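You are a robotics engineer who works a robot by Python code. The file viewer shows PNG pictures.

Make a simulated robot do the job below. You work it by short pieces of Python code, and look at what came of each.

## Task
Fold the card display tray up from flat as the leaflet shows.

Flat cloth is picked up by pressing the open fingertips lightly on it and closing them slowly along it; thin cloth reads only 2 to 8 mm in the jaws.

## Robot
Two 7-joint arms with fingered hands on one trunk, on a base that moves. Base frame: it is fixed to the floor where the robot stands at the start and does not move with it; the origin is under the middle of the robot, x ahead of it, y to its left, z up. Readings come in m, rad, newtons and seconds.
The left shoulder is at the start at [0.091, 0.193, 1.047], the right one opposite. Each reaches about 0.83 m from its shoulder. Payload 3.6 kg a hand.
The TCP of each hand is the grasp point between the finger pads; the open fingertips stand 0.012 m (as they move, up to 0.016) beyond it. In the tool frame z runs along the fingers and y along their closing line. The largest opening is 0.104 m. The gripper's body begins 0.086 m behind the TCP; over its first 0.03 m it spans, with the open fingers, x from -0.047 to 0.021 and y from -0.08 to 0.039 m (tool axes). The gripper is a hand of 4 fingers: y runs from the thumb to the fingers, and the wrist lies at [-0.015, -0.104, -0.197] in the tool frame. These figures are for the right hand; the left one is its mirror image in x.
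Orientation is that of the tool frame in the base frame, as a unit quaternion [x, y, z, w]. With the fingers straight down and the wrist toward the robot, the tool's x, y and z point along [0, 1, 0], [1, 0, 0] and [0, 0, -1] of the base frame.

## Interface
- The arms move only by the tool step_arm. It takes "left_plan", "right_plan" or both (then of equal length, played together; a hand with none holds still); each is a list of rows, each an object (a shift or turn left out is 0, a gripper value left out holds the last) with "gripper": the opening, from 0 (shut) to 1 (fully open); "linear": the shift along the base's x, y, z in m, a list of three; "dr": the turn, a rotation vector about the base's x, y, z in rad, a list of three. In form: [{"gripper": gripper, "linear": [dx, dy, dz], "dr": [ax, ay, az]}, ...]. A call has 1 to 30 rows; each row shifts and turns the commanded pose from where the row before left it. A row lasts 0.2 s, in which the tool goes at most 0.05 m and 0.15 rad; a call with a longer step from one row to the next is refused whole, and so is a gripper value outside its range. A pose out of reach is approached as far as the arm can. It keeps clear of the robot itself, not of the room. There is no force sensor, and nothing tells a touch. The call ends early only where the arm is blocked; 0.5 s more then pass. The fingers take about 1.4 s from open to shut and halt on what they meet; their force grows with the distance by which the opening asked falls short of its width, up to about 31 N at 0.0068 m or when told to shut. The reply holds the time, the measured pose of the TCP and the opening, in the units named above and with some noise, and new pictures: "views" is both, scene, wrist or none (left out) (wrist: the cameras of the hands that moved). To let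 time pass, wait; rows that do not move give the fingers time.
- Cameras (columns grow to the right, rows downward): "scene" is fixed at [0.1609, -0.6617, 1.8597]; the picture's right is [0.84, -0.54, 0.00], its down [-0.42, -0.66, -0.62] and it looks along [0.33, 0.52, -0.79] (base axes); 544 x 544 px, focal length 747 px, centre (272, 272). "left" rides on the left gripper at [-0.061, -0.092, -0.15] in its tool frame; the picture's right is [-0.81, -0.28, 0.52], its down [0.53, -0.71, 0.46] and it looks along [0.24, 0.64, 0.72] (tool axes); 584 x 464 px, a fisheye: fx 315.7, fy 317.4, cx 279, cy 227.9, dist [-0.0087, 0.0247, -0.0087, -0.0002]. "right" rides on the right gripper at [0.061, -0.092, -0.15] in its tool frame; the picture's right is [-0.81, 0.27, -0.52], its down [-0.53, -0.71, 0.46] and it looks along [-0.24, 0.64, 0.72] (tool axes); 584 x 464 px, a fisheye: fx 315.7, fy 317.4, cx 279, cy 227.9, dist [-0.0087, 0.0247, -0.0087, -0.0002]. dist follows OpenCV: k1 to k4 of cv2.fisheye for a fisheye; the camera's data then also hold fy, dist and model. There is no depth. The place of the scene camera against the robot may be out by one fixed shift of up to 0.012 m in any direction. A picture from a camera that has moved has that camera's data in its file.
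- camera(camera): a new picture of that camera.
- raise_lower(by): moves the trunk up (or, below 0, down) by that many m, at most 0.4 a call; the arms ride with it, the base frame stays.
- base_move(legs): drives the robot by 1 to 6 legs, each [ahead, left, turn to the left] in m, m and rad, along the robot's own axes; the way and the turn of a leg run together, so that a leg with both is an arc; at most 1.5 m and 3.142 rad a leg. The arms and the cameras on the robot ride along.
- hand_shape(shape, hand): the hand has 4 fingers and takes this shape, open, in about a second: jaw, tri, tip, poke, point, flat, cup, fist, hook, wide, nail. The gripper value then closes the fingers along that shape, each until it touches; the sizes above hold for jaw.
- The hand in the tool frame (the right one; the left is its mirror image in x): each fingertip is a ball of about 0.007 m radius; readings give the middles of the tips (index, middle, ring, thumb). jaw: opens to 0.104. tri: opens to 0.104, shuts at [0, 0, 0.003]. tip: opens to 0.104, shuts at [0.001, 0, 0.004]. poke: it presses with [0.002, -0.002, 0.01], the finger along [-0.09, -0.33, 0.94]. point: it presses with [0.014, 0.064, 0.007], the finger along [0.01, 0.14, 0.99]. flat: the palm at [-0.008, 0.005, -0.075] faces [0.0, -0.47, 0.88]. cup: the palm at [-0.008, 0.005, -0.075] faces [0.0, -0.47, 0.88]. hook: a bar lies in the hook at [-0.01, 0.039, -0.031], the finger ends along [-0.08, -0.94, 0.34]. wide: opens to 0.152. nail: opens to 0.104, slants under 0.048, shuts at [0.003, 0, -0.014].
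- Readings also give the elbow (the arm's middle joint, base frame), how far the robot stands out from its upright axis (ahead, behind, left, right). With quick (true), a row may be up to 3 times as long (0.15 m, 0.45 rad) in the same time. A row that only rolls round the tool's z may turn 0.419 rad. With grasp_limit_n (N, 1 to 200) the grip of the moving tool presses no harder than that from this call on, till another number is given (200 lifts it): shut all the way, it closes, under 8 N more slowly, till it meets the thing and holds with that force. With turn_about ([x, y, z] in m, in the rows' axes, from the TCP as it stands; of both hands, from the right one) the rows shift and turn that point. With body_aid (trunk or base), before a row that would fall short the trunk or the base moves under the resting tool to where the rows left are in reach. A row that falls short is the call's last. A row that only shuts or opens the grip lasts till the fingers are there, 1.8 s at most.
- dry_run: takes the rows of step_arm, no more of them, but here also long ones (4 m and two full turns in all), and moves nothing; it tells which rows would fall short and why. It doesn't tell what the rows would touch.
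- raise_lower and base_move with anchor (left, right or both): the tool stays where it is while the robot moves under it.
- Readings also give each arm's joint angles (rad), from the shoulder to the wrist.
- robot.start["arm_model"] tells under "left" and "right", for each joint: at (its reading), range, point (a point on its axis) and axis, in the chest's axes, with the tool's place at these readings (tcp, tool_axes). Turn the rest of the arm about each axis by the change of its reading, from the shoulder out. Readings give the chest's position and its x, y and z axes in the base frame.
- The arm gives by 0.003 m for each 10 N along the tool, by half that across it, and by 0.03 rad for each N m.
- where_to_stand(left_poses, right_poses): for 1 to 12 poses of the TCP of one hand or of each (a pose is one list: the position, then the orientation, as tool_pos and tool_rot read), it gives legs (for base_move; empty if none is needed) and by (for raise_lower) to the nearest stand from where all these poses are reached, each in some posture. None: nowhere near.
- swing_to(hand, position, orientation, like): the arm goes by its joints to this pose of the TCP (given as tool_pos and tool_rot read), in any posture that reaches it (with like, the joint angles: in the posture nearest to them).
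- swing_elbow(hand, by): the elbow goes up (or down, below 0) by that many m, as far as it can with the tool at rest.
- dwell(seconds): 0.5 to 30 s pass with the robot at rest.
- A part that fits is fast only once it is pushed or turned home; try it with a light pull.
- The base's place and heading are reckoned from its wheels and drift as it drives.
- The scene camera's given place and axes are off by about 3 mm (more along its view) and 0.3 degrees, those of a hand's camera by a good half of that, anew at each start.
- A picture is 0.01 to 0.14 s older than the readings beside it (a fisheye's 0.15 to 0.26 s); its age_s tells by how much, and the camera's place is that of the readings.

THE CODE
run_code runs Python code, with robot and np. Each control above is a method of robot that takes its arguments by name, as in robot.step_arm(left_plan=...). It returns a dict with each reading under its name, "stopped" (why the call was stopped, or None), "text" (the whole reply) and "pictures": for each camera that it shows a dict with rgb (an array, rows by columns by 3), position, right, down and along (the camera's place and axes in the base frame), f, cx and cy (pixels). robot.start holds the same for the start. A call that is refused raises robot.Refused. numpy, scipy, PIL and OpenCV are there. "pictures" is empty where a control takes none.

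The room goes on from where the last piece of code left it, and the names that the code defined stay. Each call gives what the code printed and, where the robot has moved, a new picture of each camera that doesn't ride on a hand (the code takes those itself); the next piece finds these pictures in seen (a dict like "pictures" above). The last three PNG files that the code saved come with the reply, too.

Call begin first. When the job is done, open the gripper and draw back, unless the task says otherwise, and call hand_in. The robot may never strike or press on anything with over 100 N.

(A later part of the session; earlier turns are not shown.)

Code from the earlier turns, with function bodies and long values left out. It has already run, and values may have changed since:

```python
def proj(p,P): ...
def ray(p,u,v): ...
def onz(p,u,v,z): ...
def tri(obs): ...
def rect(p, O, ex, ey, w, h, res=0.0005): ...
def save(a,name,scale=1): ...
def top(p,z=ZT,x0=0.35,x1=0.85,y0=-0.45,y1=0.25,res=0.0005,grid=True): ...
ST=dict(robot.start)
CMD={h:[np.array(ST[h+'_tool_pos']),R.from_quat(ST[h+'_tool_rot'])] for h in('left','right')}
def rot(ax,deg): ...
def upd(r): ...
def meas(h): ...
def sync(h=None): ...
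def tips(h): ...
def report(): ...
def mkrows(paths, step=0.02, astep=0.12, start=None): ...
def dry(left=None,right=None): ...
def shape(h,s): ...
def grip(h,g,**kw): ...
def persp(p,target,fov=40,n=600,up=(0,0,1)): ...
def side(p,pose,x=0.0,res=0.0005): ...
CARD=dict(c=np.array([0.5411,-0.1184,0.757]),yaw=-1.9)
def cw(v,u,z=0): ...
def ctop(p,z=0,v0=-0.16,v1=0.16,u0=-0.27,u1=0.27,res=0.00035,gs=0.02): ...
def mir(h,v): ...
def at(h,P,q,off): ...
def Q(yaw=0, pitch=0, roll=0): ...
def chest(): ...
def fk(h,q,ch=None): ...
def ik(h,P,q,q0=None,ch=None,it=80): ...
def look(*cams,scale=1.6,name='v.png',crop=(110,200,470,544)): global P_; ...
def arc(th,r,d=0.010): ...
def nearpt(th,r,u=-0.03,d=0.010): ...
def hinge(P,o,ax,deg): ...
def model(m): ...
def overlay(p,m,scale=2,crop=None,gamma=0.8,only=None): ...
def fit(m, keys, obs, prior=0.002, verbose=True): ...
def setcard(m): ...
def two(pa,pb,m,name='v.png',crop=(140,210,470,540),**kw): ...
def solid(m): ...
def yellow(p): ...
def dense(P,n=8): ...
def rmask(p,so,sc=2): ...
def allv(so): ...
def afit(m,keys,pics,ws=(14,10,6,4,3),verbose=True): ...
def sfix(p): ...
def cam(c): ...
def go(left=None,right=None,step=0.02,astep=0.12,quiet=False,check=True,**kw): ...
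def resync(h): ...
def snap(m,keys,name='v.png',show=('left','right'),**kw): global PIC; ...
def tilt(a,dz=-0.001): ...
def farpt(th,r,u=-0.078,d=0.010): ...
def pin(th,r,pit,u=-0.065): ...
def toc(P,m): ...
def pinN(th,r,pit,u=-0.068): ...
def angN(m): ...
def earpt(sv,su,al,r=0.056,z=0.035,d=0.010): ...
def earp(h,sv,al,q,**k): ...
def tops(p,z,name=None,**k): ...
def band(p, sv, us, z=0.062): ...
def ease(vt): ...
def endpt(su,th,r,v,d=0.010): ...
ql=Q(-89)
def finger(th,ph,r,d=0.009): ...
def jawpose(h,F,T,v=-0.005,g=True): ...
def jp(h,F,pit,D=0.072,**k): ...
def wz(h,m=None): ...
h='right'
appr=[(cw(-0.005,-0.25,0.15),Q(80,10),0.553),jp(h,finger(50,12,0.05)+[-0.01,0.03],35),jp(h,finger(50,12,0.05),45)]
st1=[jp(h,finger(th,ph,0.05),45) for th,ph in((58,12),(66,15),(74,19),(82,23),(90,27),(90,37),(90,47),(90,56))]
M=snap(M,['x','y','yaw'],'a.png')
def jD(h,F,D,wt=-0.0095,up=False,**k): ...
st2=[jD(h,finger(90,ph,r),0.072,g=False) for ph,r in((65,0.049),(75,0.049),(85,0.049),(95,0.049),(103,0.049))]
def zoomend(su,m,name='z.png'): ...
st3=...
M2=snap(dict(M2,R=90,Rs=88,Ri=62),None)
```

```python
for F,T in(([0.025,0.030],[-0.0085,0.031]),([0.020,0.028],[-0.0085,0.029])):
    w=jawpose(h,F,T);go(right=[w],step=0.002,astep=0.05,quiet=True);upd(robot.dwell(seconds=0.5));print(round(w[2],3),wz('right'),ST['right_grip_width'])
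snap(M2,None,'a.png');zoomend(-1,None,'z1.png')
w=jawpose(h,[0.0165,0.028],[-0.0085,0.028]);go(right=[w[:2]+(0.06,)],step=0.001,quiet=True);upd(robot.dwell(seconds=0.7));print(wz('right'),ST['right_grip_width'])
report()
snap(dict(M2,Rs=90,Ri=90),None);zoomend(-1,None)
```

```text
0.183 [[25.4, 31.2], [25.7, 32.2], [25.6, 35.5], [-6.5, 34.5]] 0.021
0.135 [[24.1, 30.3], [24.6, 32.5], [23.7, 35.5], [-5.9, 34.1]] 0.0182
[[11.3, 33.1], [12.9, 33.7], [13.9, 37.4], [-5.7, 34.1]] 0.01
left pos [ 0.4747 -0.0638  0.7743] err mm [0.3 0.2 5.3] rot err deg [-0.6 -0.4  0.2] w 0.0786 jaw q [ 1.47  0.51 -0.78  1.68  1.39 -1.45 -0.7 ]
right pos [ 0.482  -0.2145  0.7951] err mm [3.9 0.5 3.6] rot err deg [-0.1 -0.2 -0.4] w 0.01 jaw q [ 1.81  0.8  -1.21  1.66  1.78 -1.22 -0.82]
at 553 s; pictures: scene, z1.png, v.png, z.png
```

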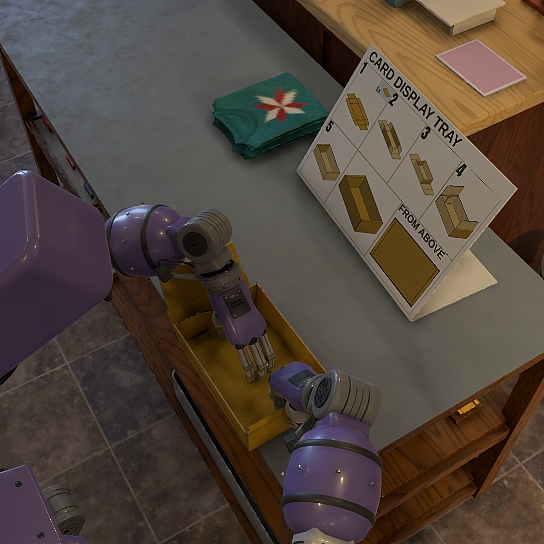

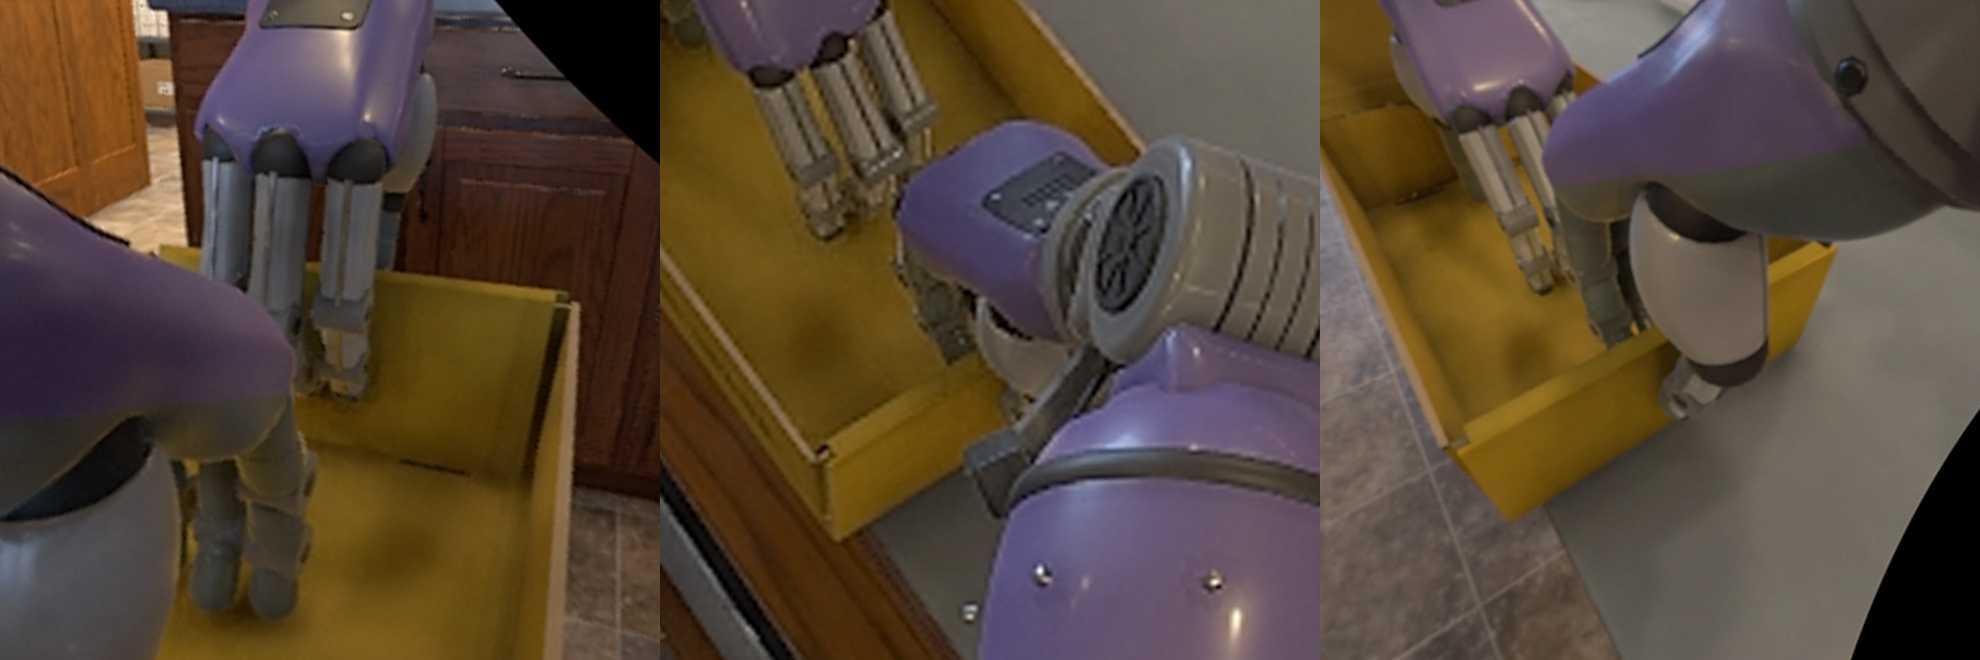

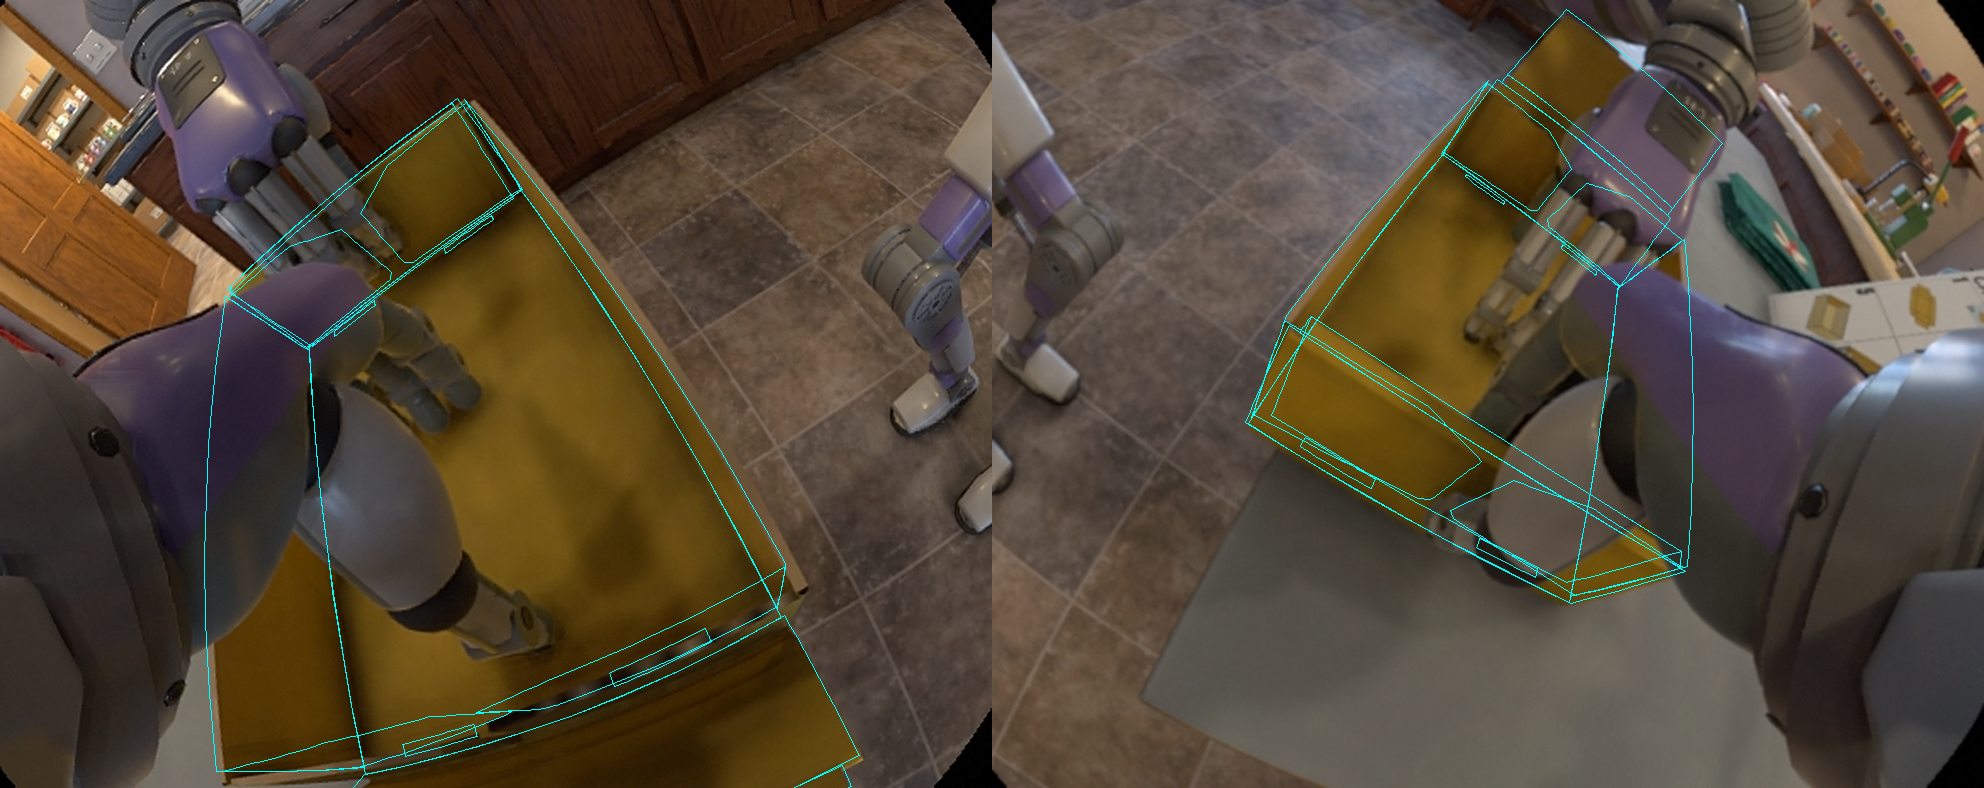

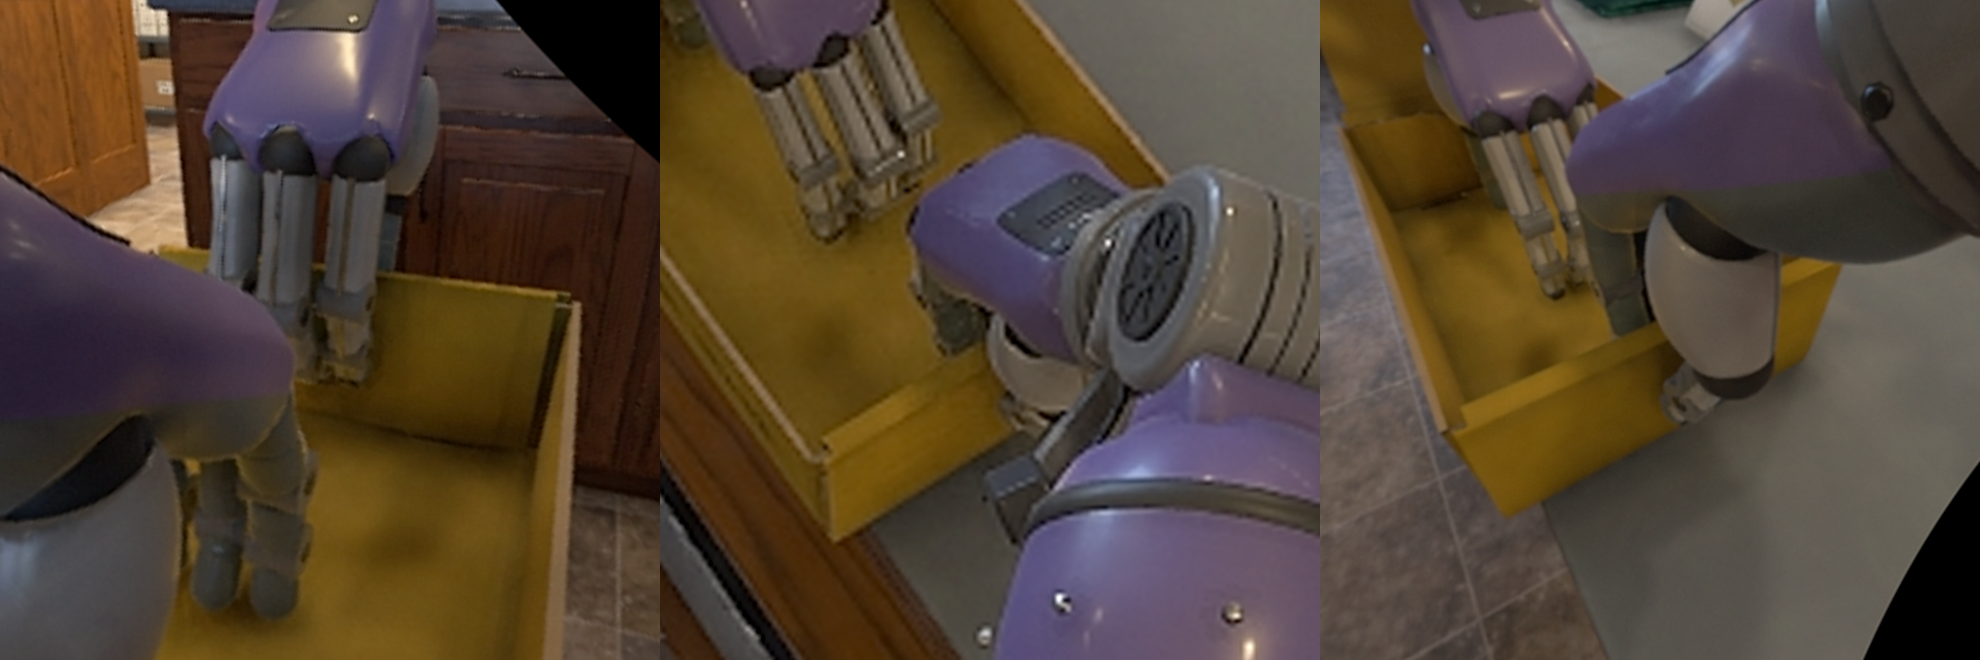

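```python
go(right=[(CMD['right'][0]+[0.001,0,0.002],CMD['right'][1])],quiet=True)
for g in(0.14,0.2,0.3,0.42):
    go(right=[(CMD['right'][0],CMD['right'][1],g)],quiet=True)
upd(robot.dwell(seconds=1.5));print(wz('right'),ST['right_grip_width']);report()
snap(dict(M2,Rs=90,Ri=90),None);zoomend(-1,None)
```

```text
[[32.2, 28.8], [31.6, 29.9], [32.1, 33.4], [-25.8, 31.0]] 0.0404
left pos [ 0.4747 -0.0638  0.7743] err mm [0.3 0.2 5.3] rot err deg [-0.6 -0.4  0.2] w 0.0786 jaw q [ 1.47  0.51 -0.78  1.68  1.39 -1.45 -0.7 ]
right pos [ 0.4814 -0.2149  0.7931] err mm [ 2.3  0.1 -0.4] rot err deg [-0.2 -0.1 -0.1] w 0.0404 jaw q [ 1.81  0.8  -1.21  1.66  1.78 -1.22 -0.83]
at 559 s; pictures: scene, v.png, z.png
```

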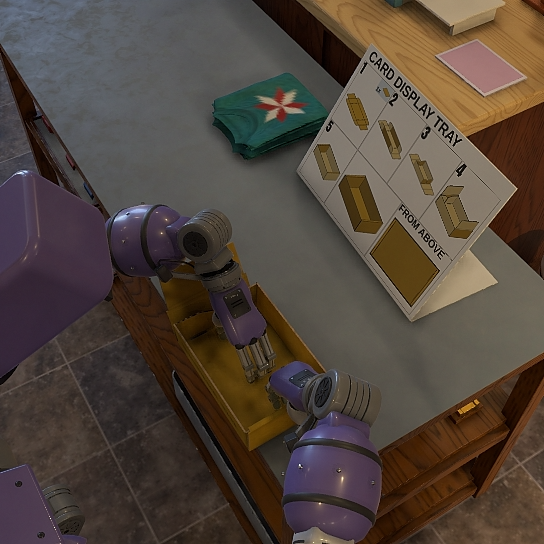

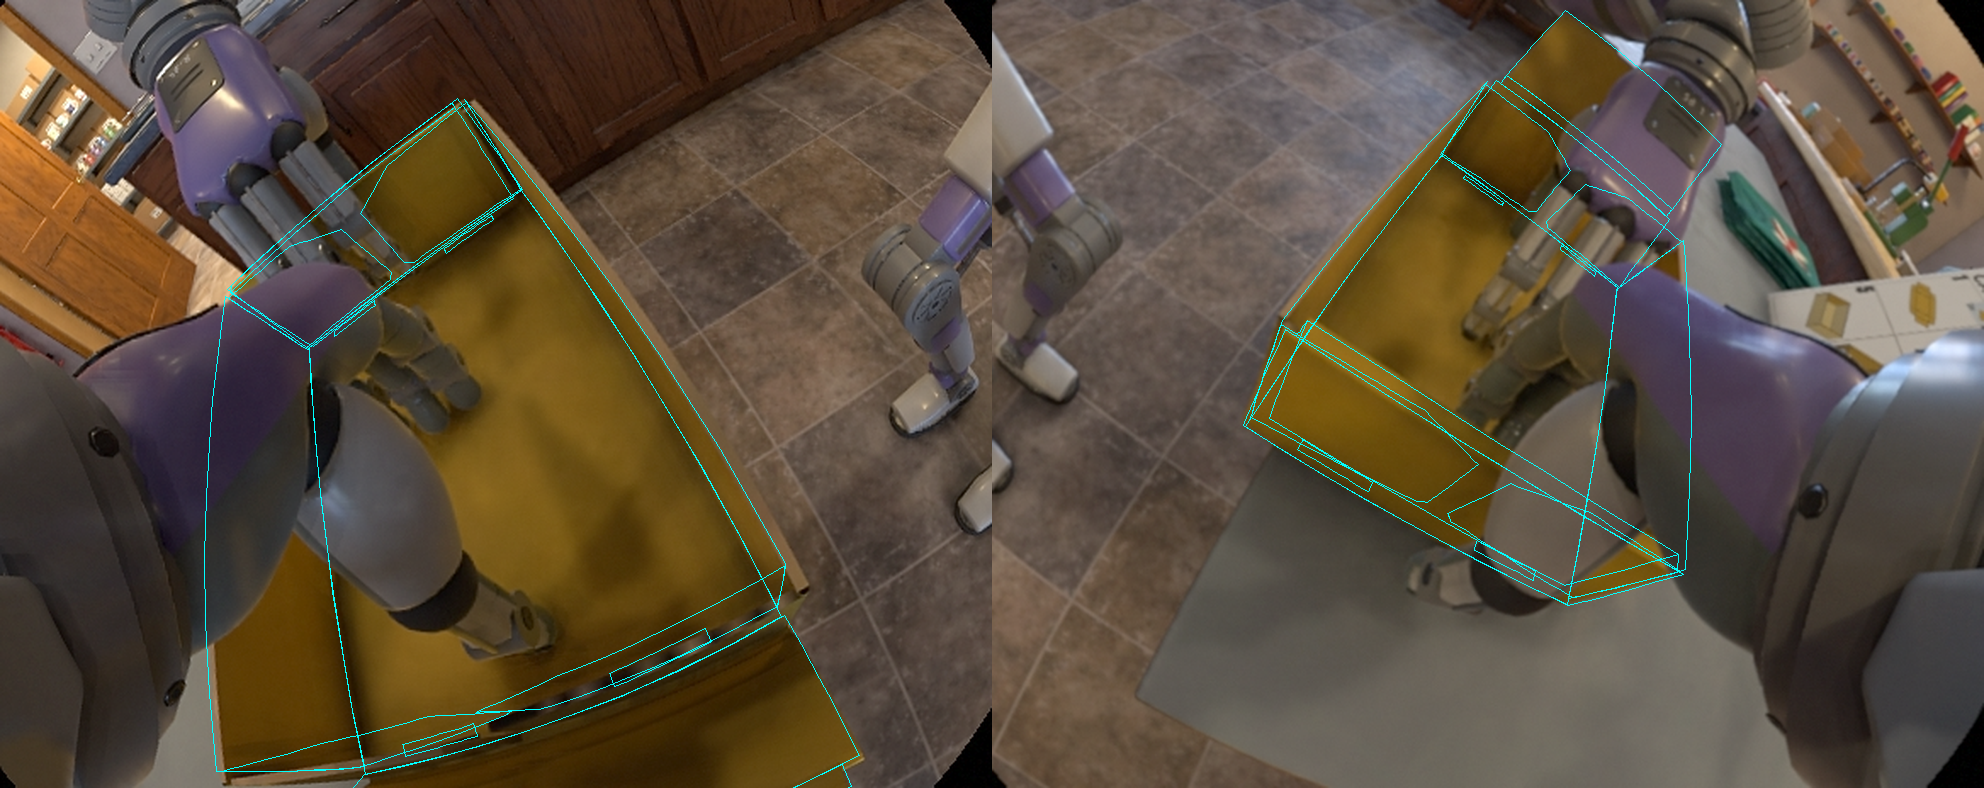

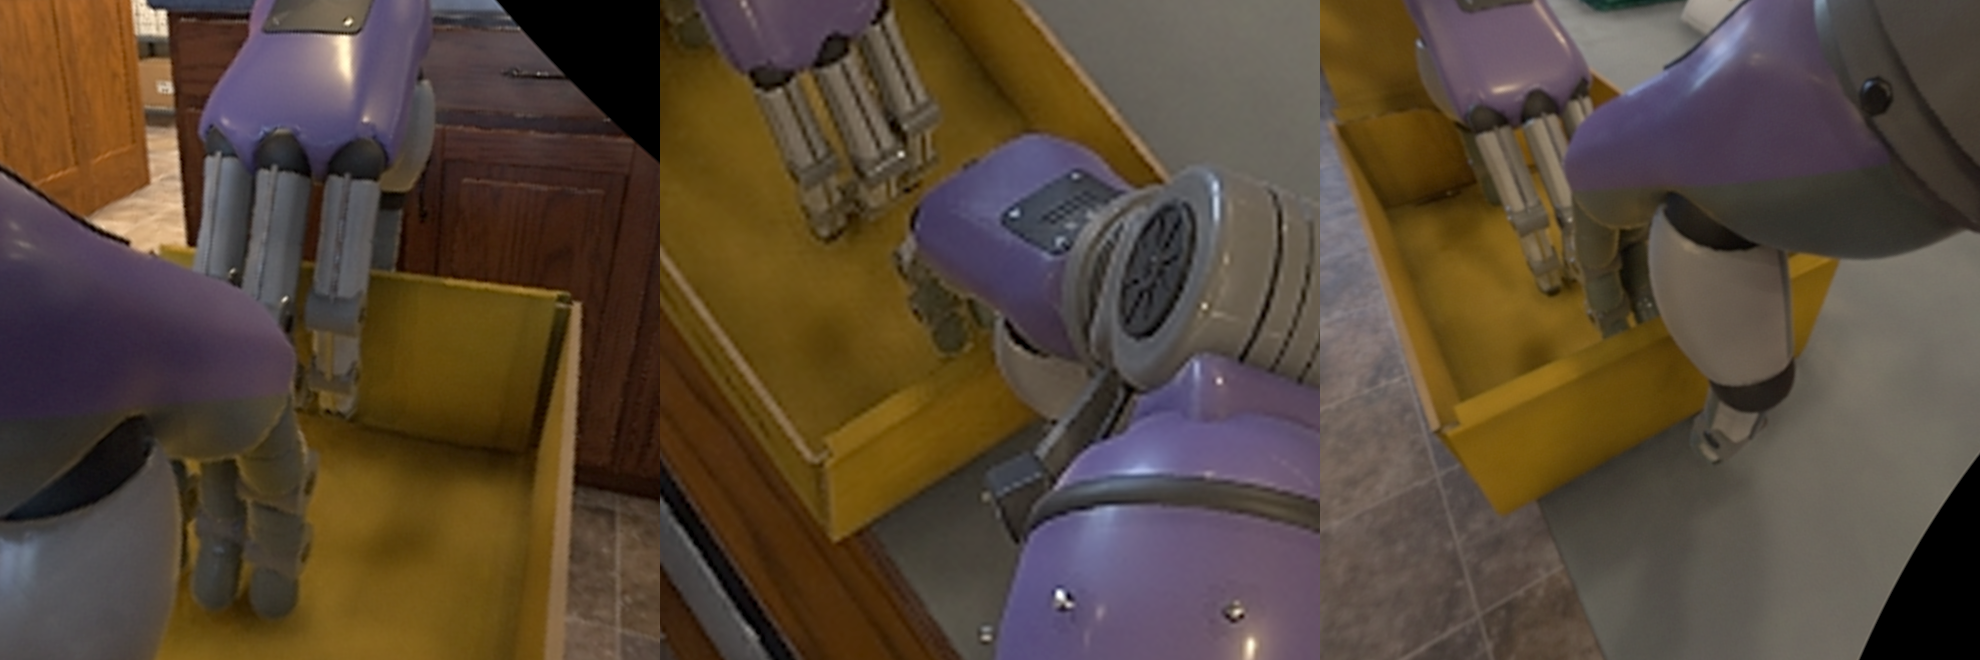

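```python
M=dict(M2,R=90,Rs=90,Ri=90,NR=90,FR=90)
go(right=[(CMD['right'][0]+[0,0,0.08],Q(90))],step=0.012,quiet=True)
go(left=[(cw(-0.008,0.036,0.03),ql)],step=0.006,quiet=True)
go(left=[(cw(-0.008,0.03,0.16),ql),(cw(0.05,0.16,0.17),Q(-60,-15))],step=0.02,quiet=True)
M=snap(M,['x','y','yaw','L']);setcard(M);CARD['c'][2]=0.7605
save(np.vstack([np.hstack([tops(PIC['left'],0.062),tops(PIC['left'],0)]),np.hstack([tops(PIC['right'],0.062),tops(PIC['right'],0)])]),'z.png');CARD['c'][2]=0.760
```

```text
{'x': 0.483, 'y': -0.1002, 'yaw': 0.2, 'L': 58.3} n 422 med 0.94
at 566 s; pictures: scene, v.png, z.png
```

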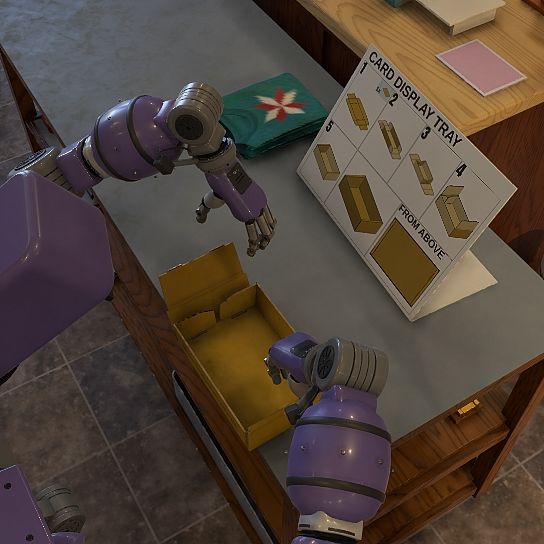

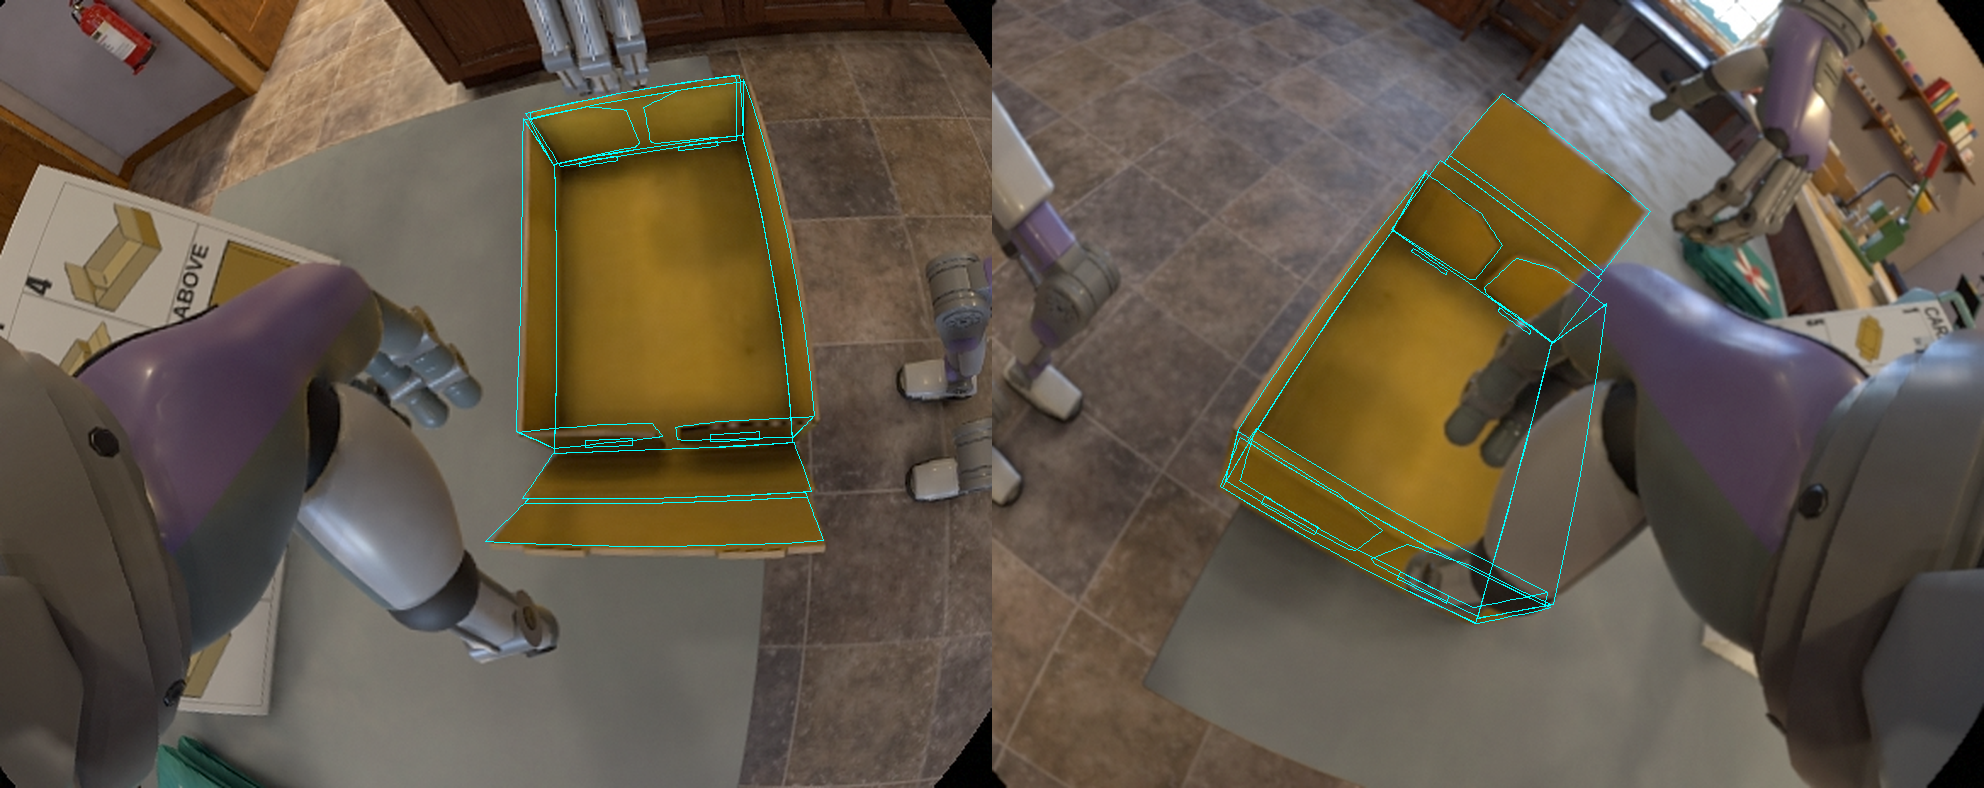

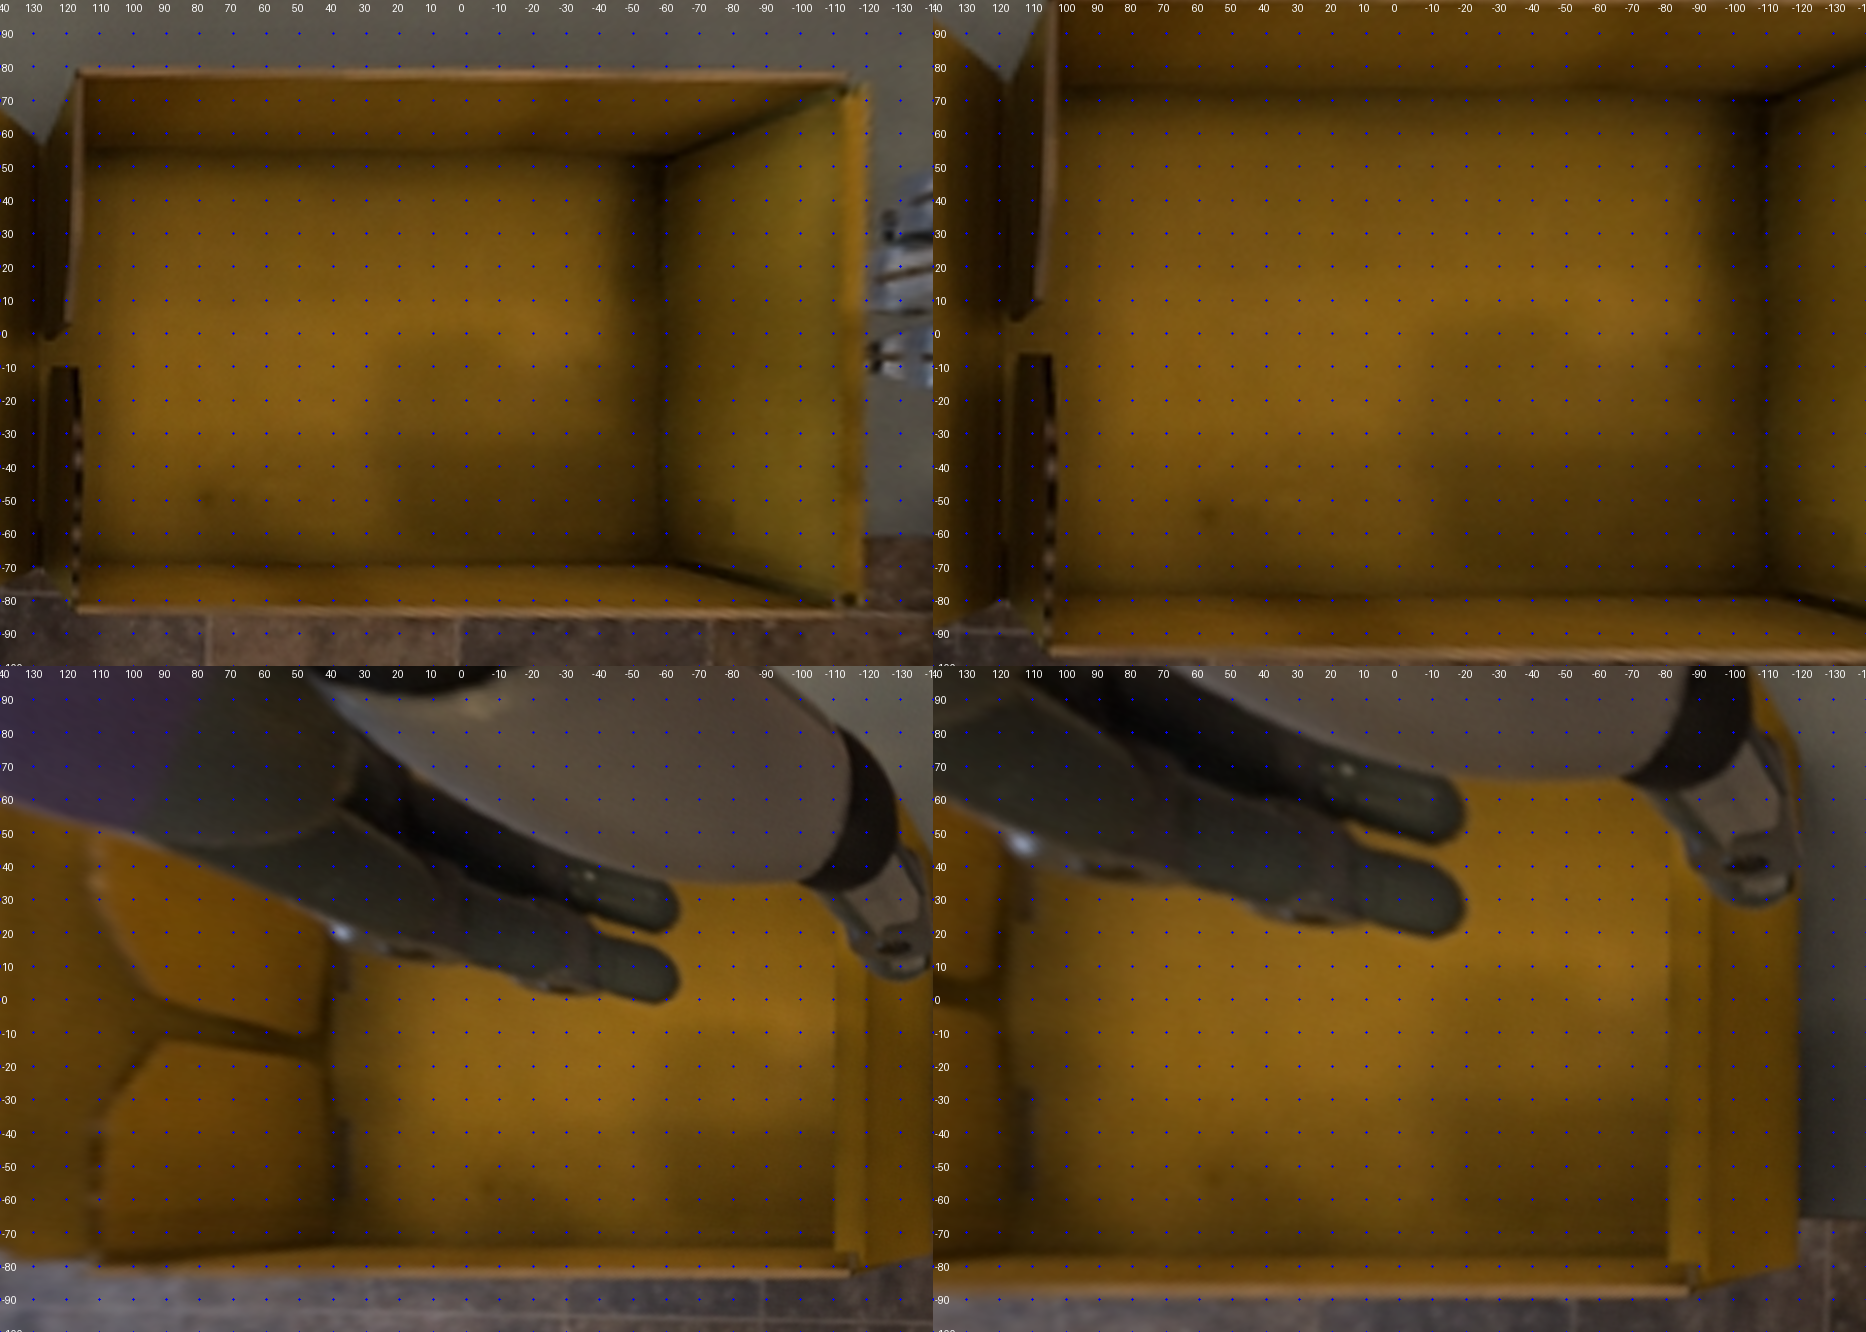

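```python
CARD['c'][:2]=[0.4818,-0.1002];M['x']=0.4818
qR=Q(89)
go(right=[(cw(-0.008,-0.032,0.105),qR,0.8),(cw(-0.008,-0.032,0.021),qR)],step=0.012,quiet=True);go(right=[(cw(-0.008,-0.032,0.009),qR)],step=0.004)
h='left'
appr=[(cw(-0.005,0.27,0.16),Q(-85,20),0.553),jp(h,finger(50,12,0.05)+[-0.01,0.03],35),jp(h,finger(50,12,0.05),45)]
st1=[jp(h,finger(th,ph,0.05),45) for th,ph in((58,12),(66,15),(74,19),(82,23),(90,27),(90,37),(90,47),(90,56))]
st2=[jD(h,finger(90,ph,r),0.072,g=False) for ph,r in((65,0.049),(75,0.049),(85,0.049),(95,0.049),(103,0.049))]
dry(left=appr+st1+st2+[jp(h,finger(90,135,0.04),-5)])
go(left=appr,step=0.018,quiet=True)
M2=snap(M,['x','y','yaw'],'a.png');print(wz('left'))
go(left=st1,step=0.006)
M2=snap(dict(M2,L=90,Ls=33,Li=25),['x','y','yaw']);print(wz('left',M2));zoomend(1,None)
```

```text
left pos [0.5323 0.0579 0.9311] err mm [-0.6 -0.6  1.1] rot err deg [-0.1  0.  -0.2] w 0.0812 jaw q [ 1.94  0.61 -0.81  1.48  1.4  -1.78 -0.3 ]
right pos [ 0.4765 -0.1307  0.7738] err mm [2.6 1.5 4.8] rot err deg [ 0.5 -0.2  0.2] w 0.0843 jaw q [ 1.81  0.62 -1.28  1.65  1.65 -1.12 -0.66]
every row is in reach
left fingertips at the last pose, as now bent (base frame): [[0.47, -0.037, 0.802], [0.487, -0.038, 0.802], [0.503, -0.038, 0.806], [0.476, 0.061, 0.811]]
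{'x': 0.4847, 'y': -0.0992, 'yaw': 0.5} n 325 med 0.79
[[-76.0, 95.7], [-76.1, 95.2], [-77.5, 99.1], [-127.0, 45.3]]
left pos [0.474  0.0055 0.8434] err mm [-2.4  0.6  1.9] rot err deg [-0.  -0.1  0.1] w 0.0563 jaw q [ 1.19  0.65 -0.35  1.5   2.13 -1.38 -1.24]
right pos [ 0.475  -0.1302  0.7736] err mm [1.1 2.  4.6] rot err deg [ 0.2 -0.2 -0. ] w 0.0818 jaw q [ 1.82  0.62 -1.28  1.66  1.65 -1.12 -0.65]
{'x': 0.4835, 'y': -0.1, 'yaw': -0.1} n 331 med 0.91
[[39.7, 106.1], [39.6, 105.6], [38.0, 109.5], [-11.1, 55.5]]
at 580 s; pictures: scene, a.png, v.png, z.png
```

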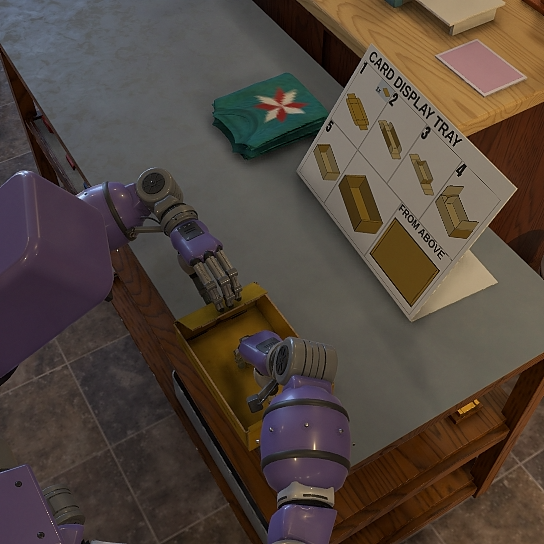

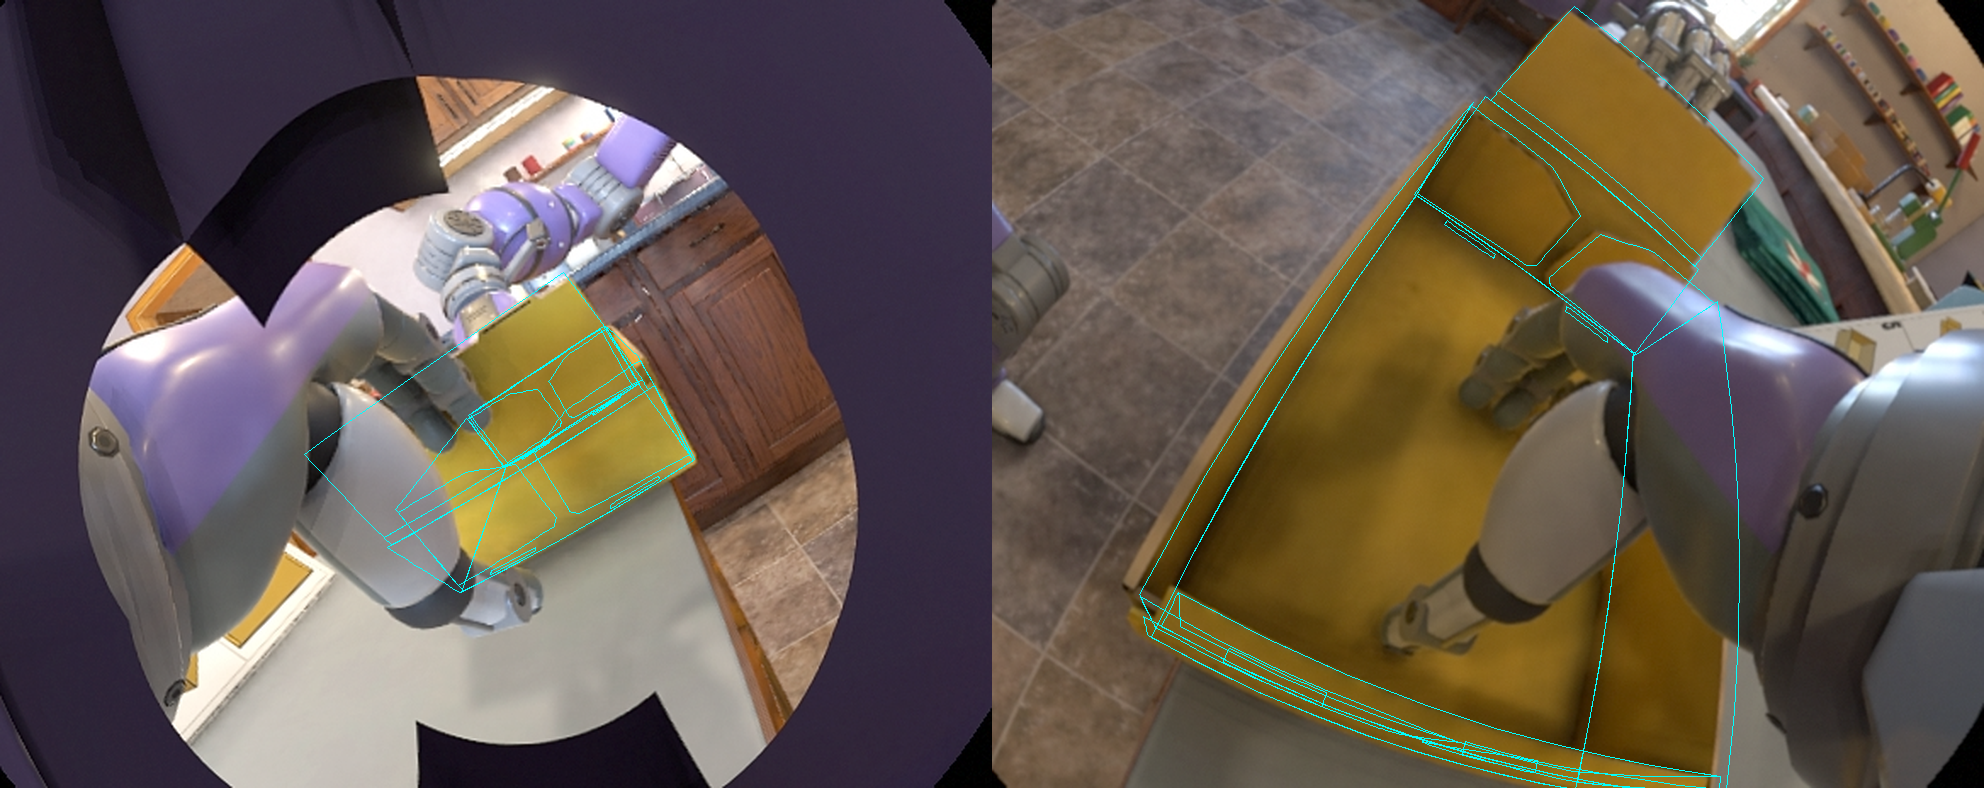

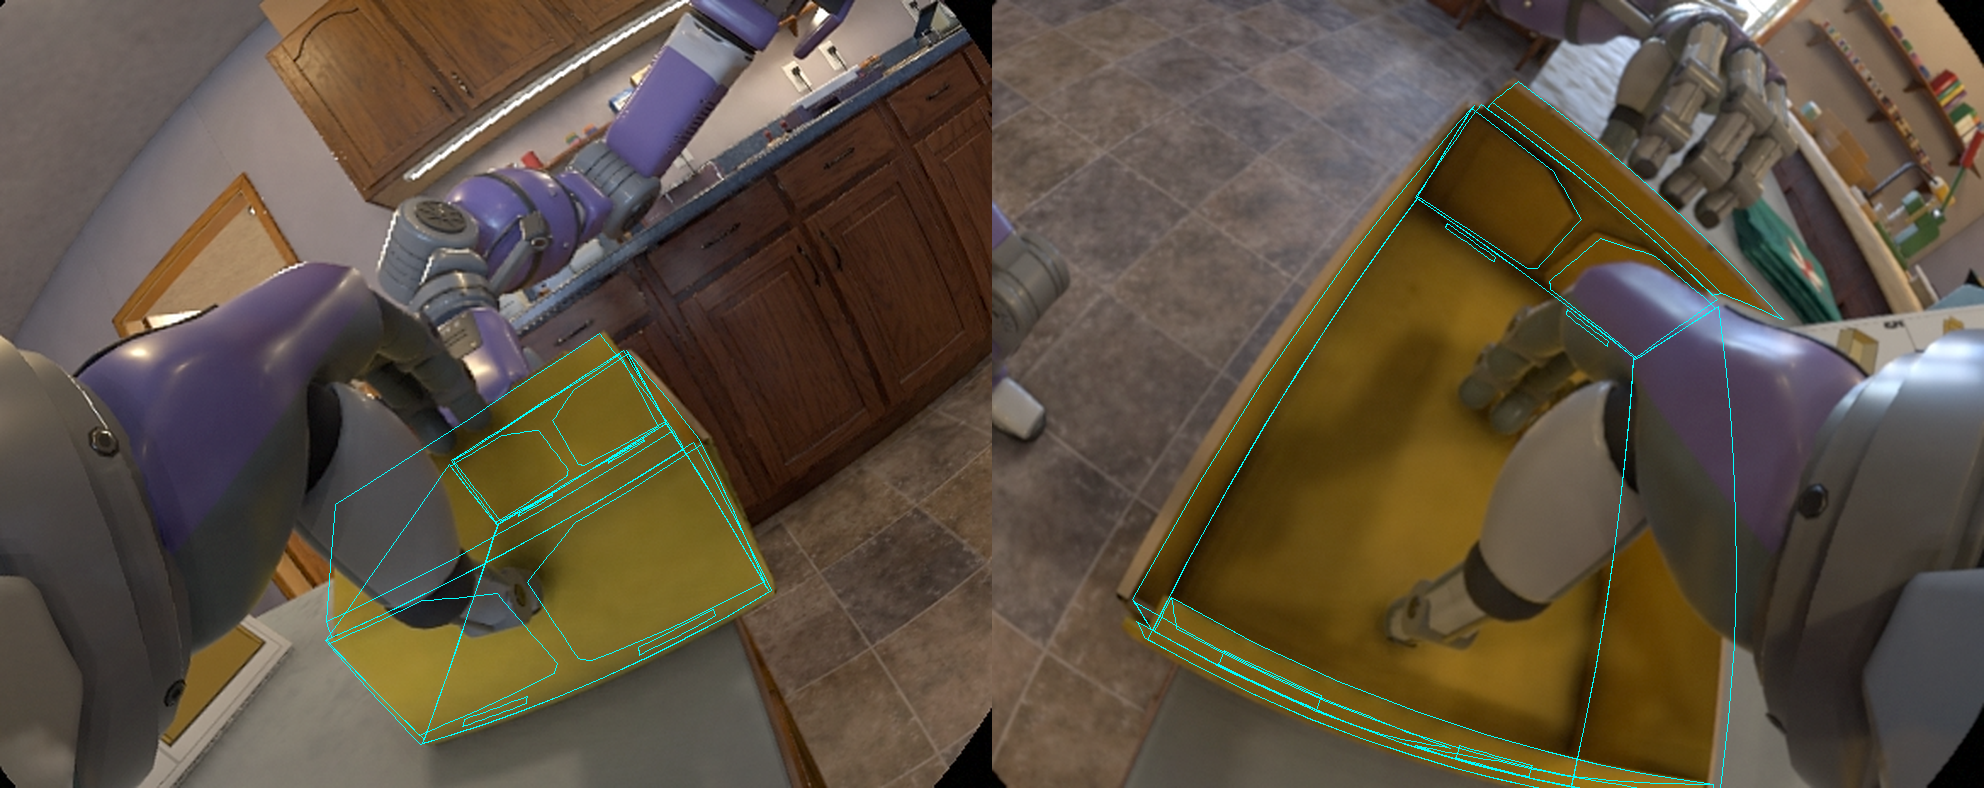

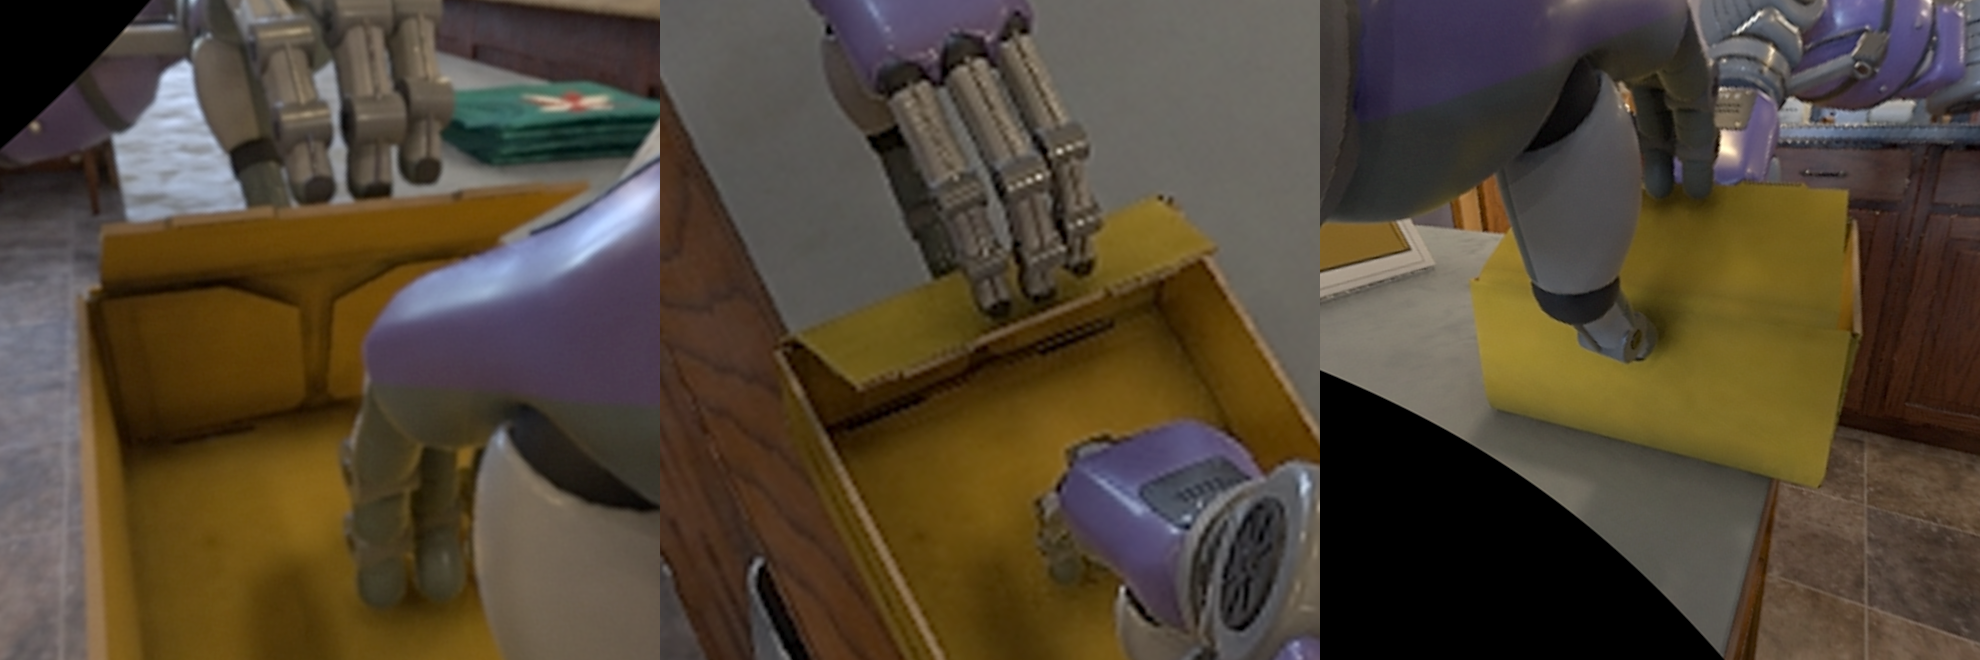

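```python
go(left=st2,step=0.004,astep=0.05);print(wz('left'))
snap(dict(M2,Ls=62,Li=40),None,'a.png');zoomend(1,None,'z1.png')
st3=[jawpose(h,finger(90,ph,r),[-0.0095,zt]) for ph,r,zt in((115,0.047,0.036),(128,0.045,0.036),(140,0.043,0.035),(152,0.040,0.033))]
for w in st3:
    go(left=[w],step=0.003,astep=0.05,quiet=True);print(round(w[2],3),wz('left'),ST['left_grip_width'])
report()
snap(dict(M2,Ls=88,Li=65),None);zoomend(1,None)
```

```text
left pos [ 0.4734 -0.004   0.8134] err mm [-3.   0.4  1.1] rot err deg [-0.   0.1  0.1] w 0.0536 jaw q [ 1.32  0.71 -0.54  1.61  1.87 -1.35 -1.05]
right pos [ 0.475  -0.1302  0.7736] err mm [1.1 2.  4.6] rot err deg [ 0.2 -0.2 -0. ] w 0.0819 jaw q [ 1.82  0.62 -1.28  1.66  1.65 -1.12 -0.65]
[[52.0, 63.4], [55.1, 64.3], [48.0, 65.8], [-9.1, 36.5]]
0.484 [[49.2, 55.1], [50.3, 55.1], [45.6, 58.2], [-9.8, 38.5]] 0.0469
0.416 [[42.7, 45.6], [44.1, 45.6], [40.1, 49.7], [-9.5, 38.6]] 0.0392
0.35 [[36.6, 38.7], [39.3, 38.7], [34.5, 42.4], [-9.2, 38.6]] 0.0342
0.274 [[33.3, 35.8], [34.0, 36.2], [32.0, 40.0], [-8.5, 37.7]] 0.0303
left pos [0.475  0.0038 0.7998] err mm [-1.4 -1.4  3.6] rot err deg [-0.2 -0.2  0.1] w 0.0303 jaw q [ 1.53  0.68 -0.76  1.69  1.55 -1.5  -0.78]
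right pos [ 0.475  -0.1303  0.7736] err mm [1.1 1.9 4.6] rot err deg [ 0.2 -0.2 -0. ] w 0.0823 jaw q [ 1.82  0.62 -1.28  1.66  1.65 -1.12 -0.65]
at 588 s; pictures: scene, z1.png, v.png, z.png
```

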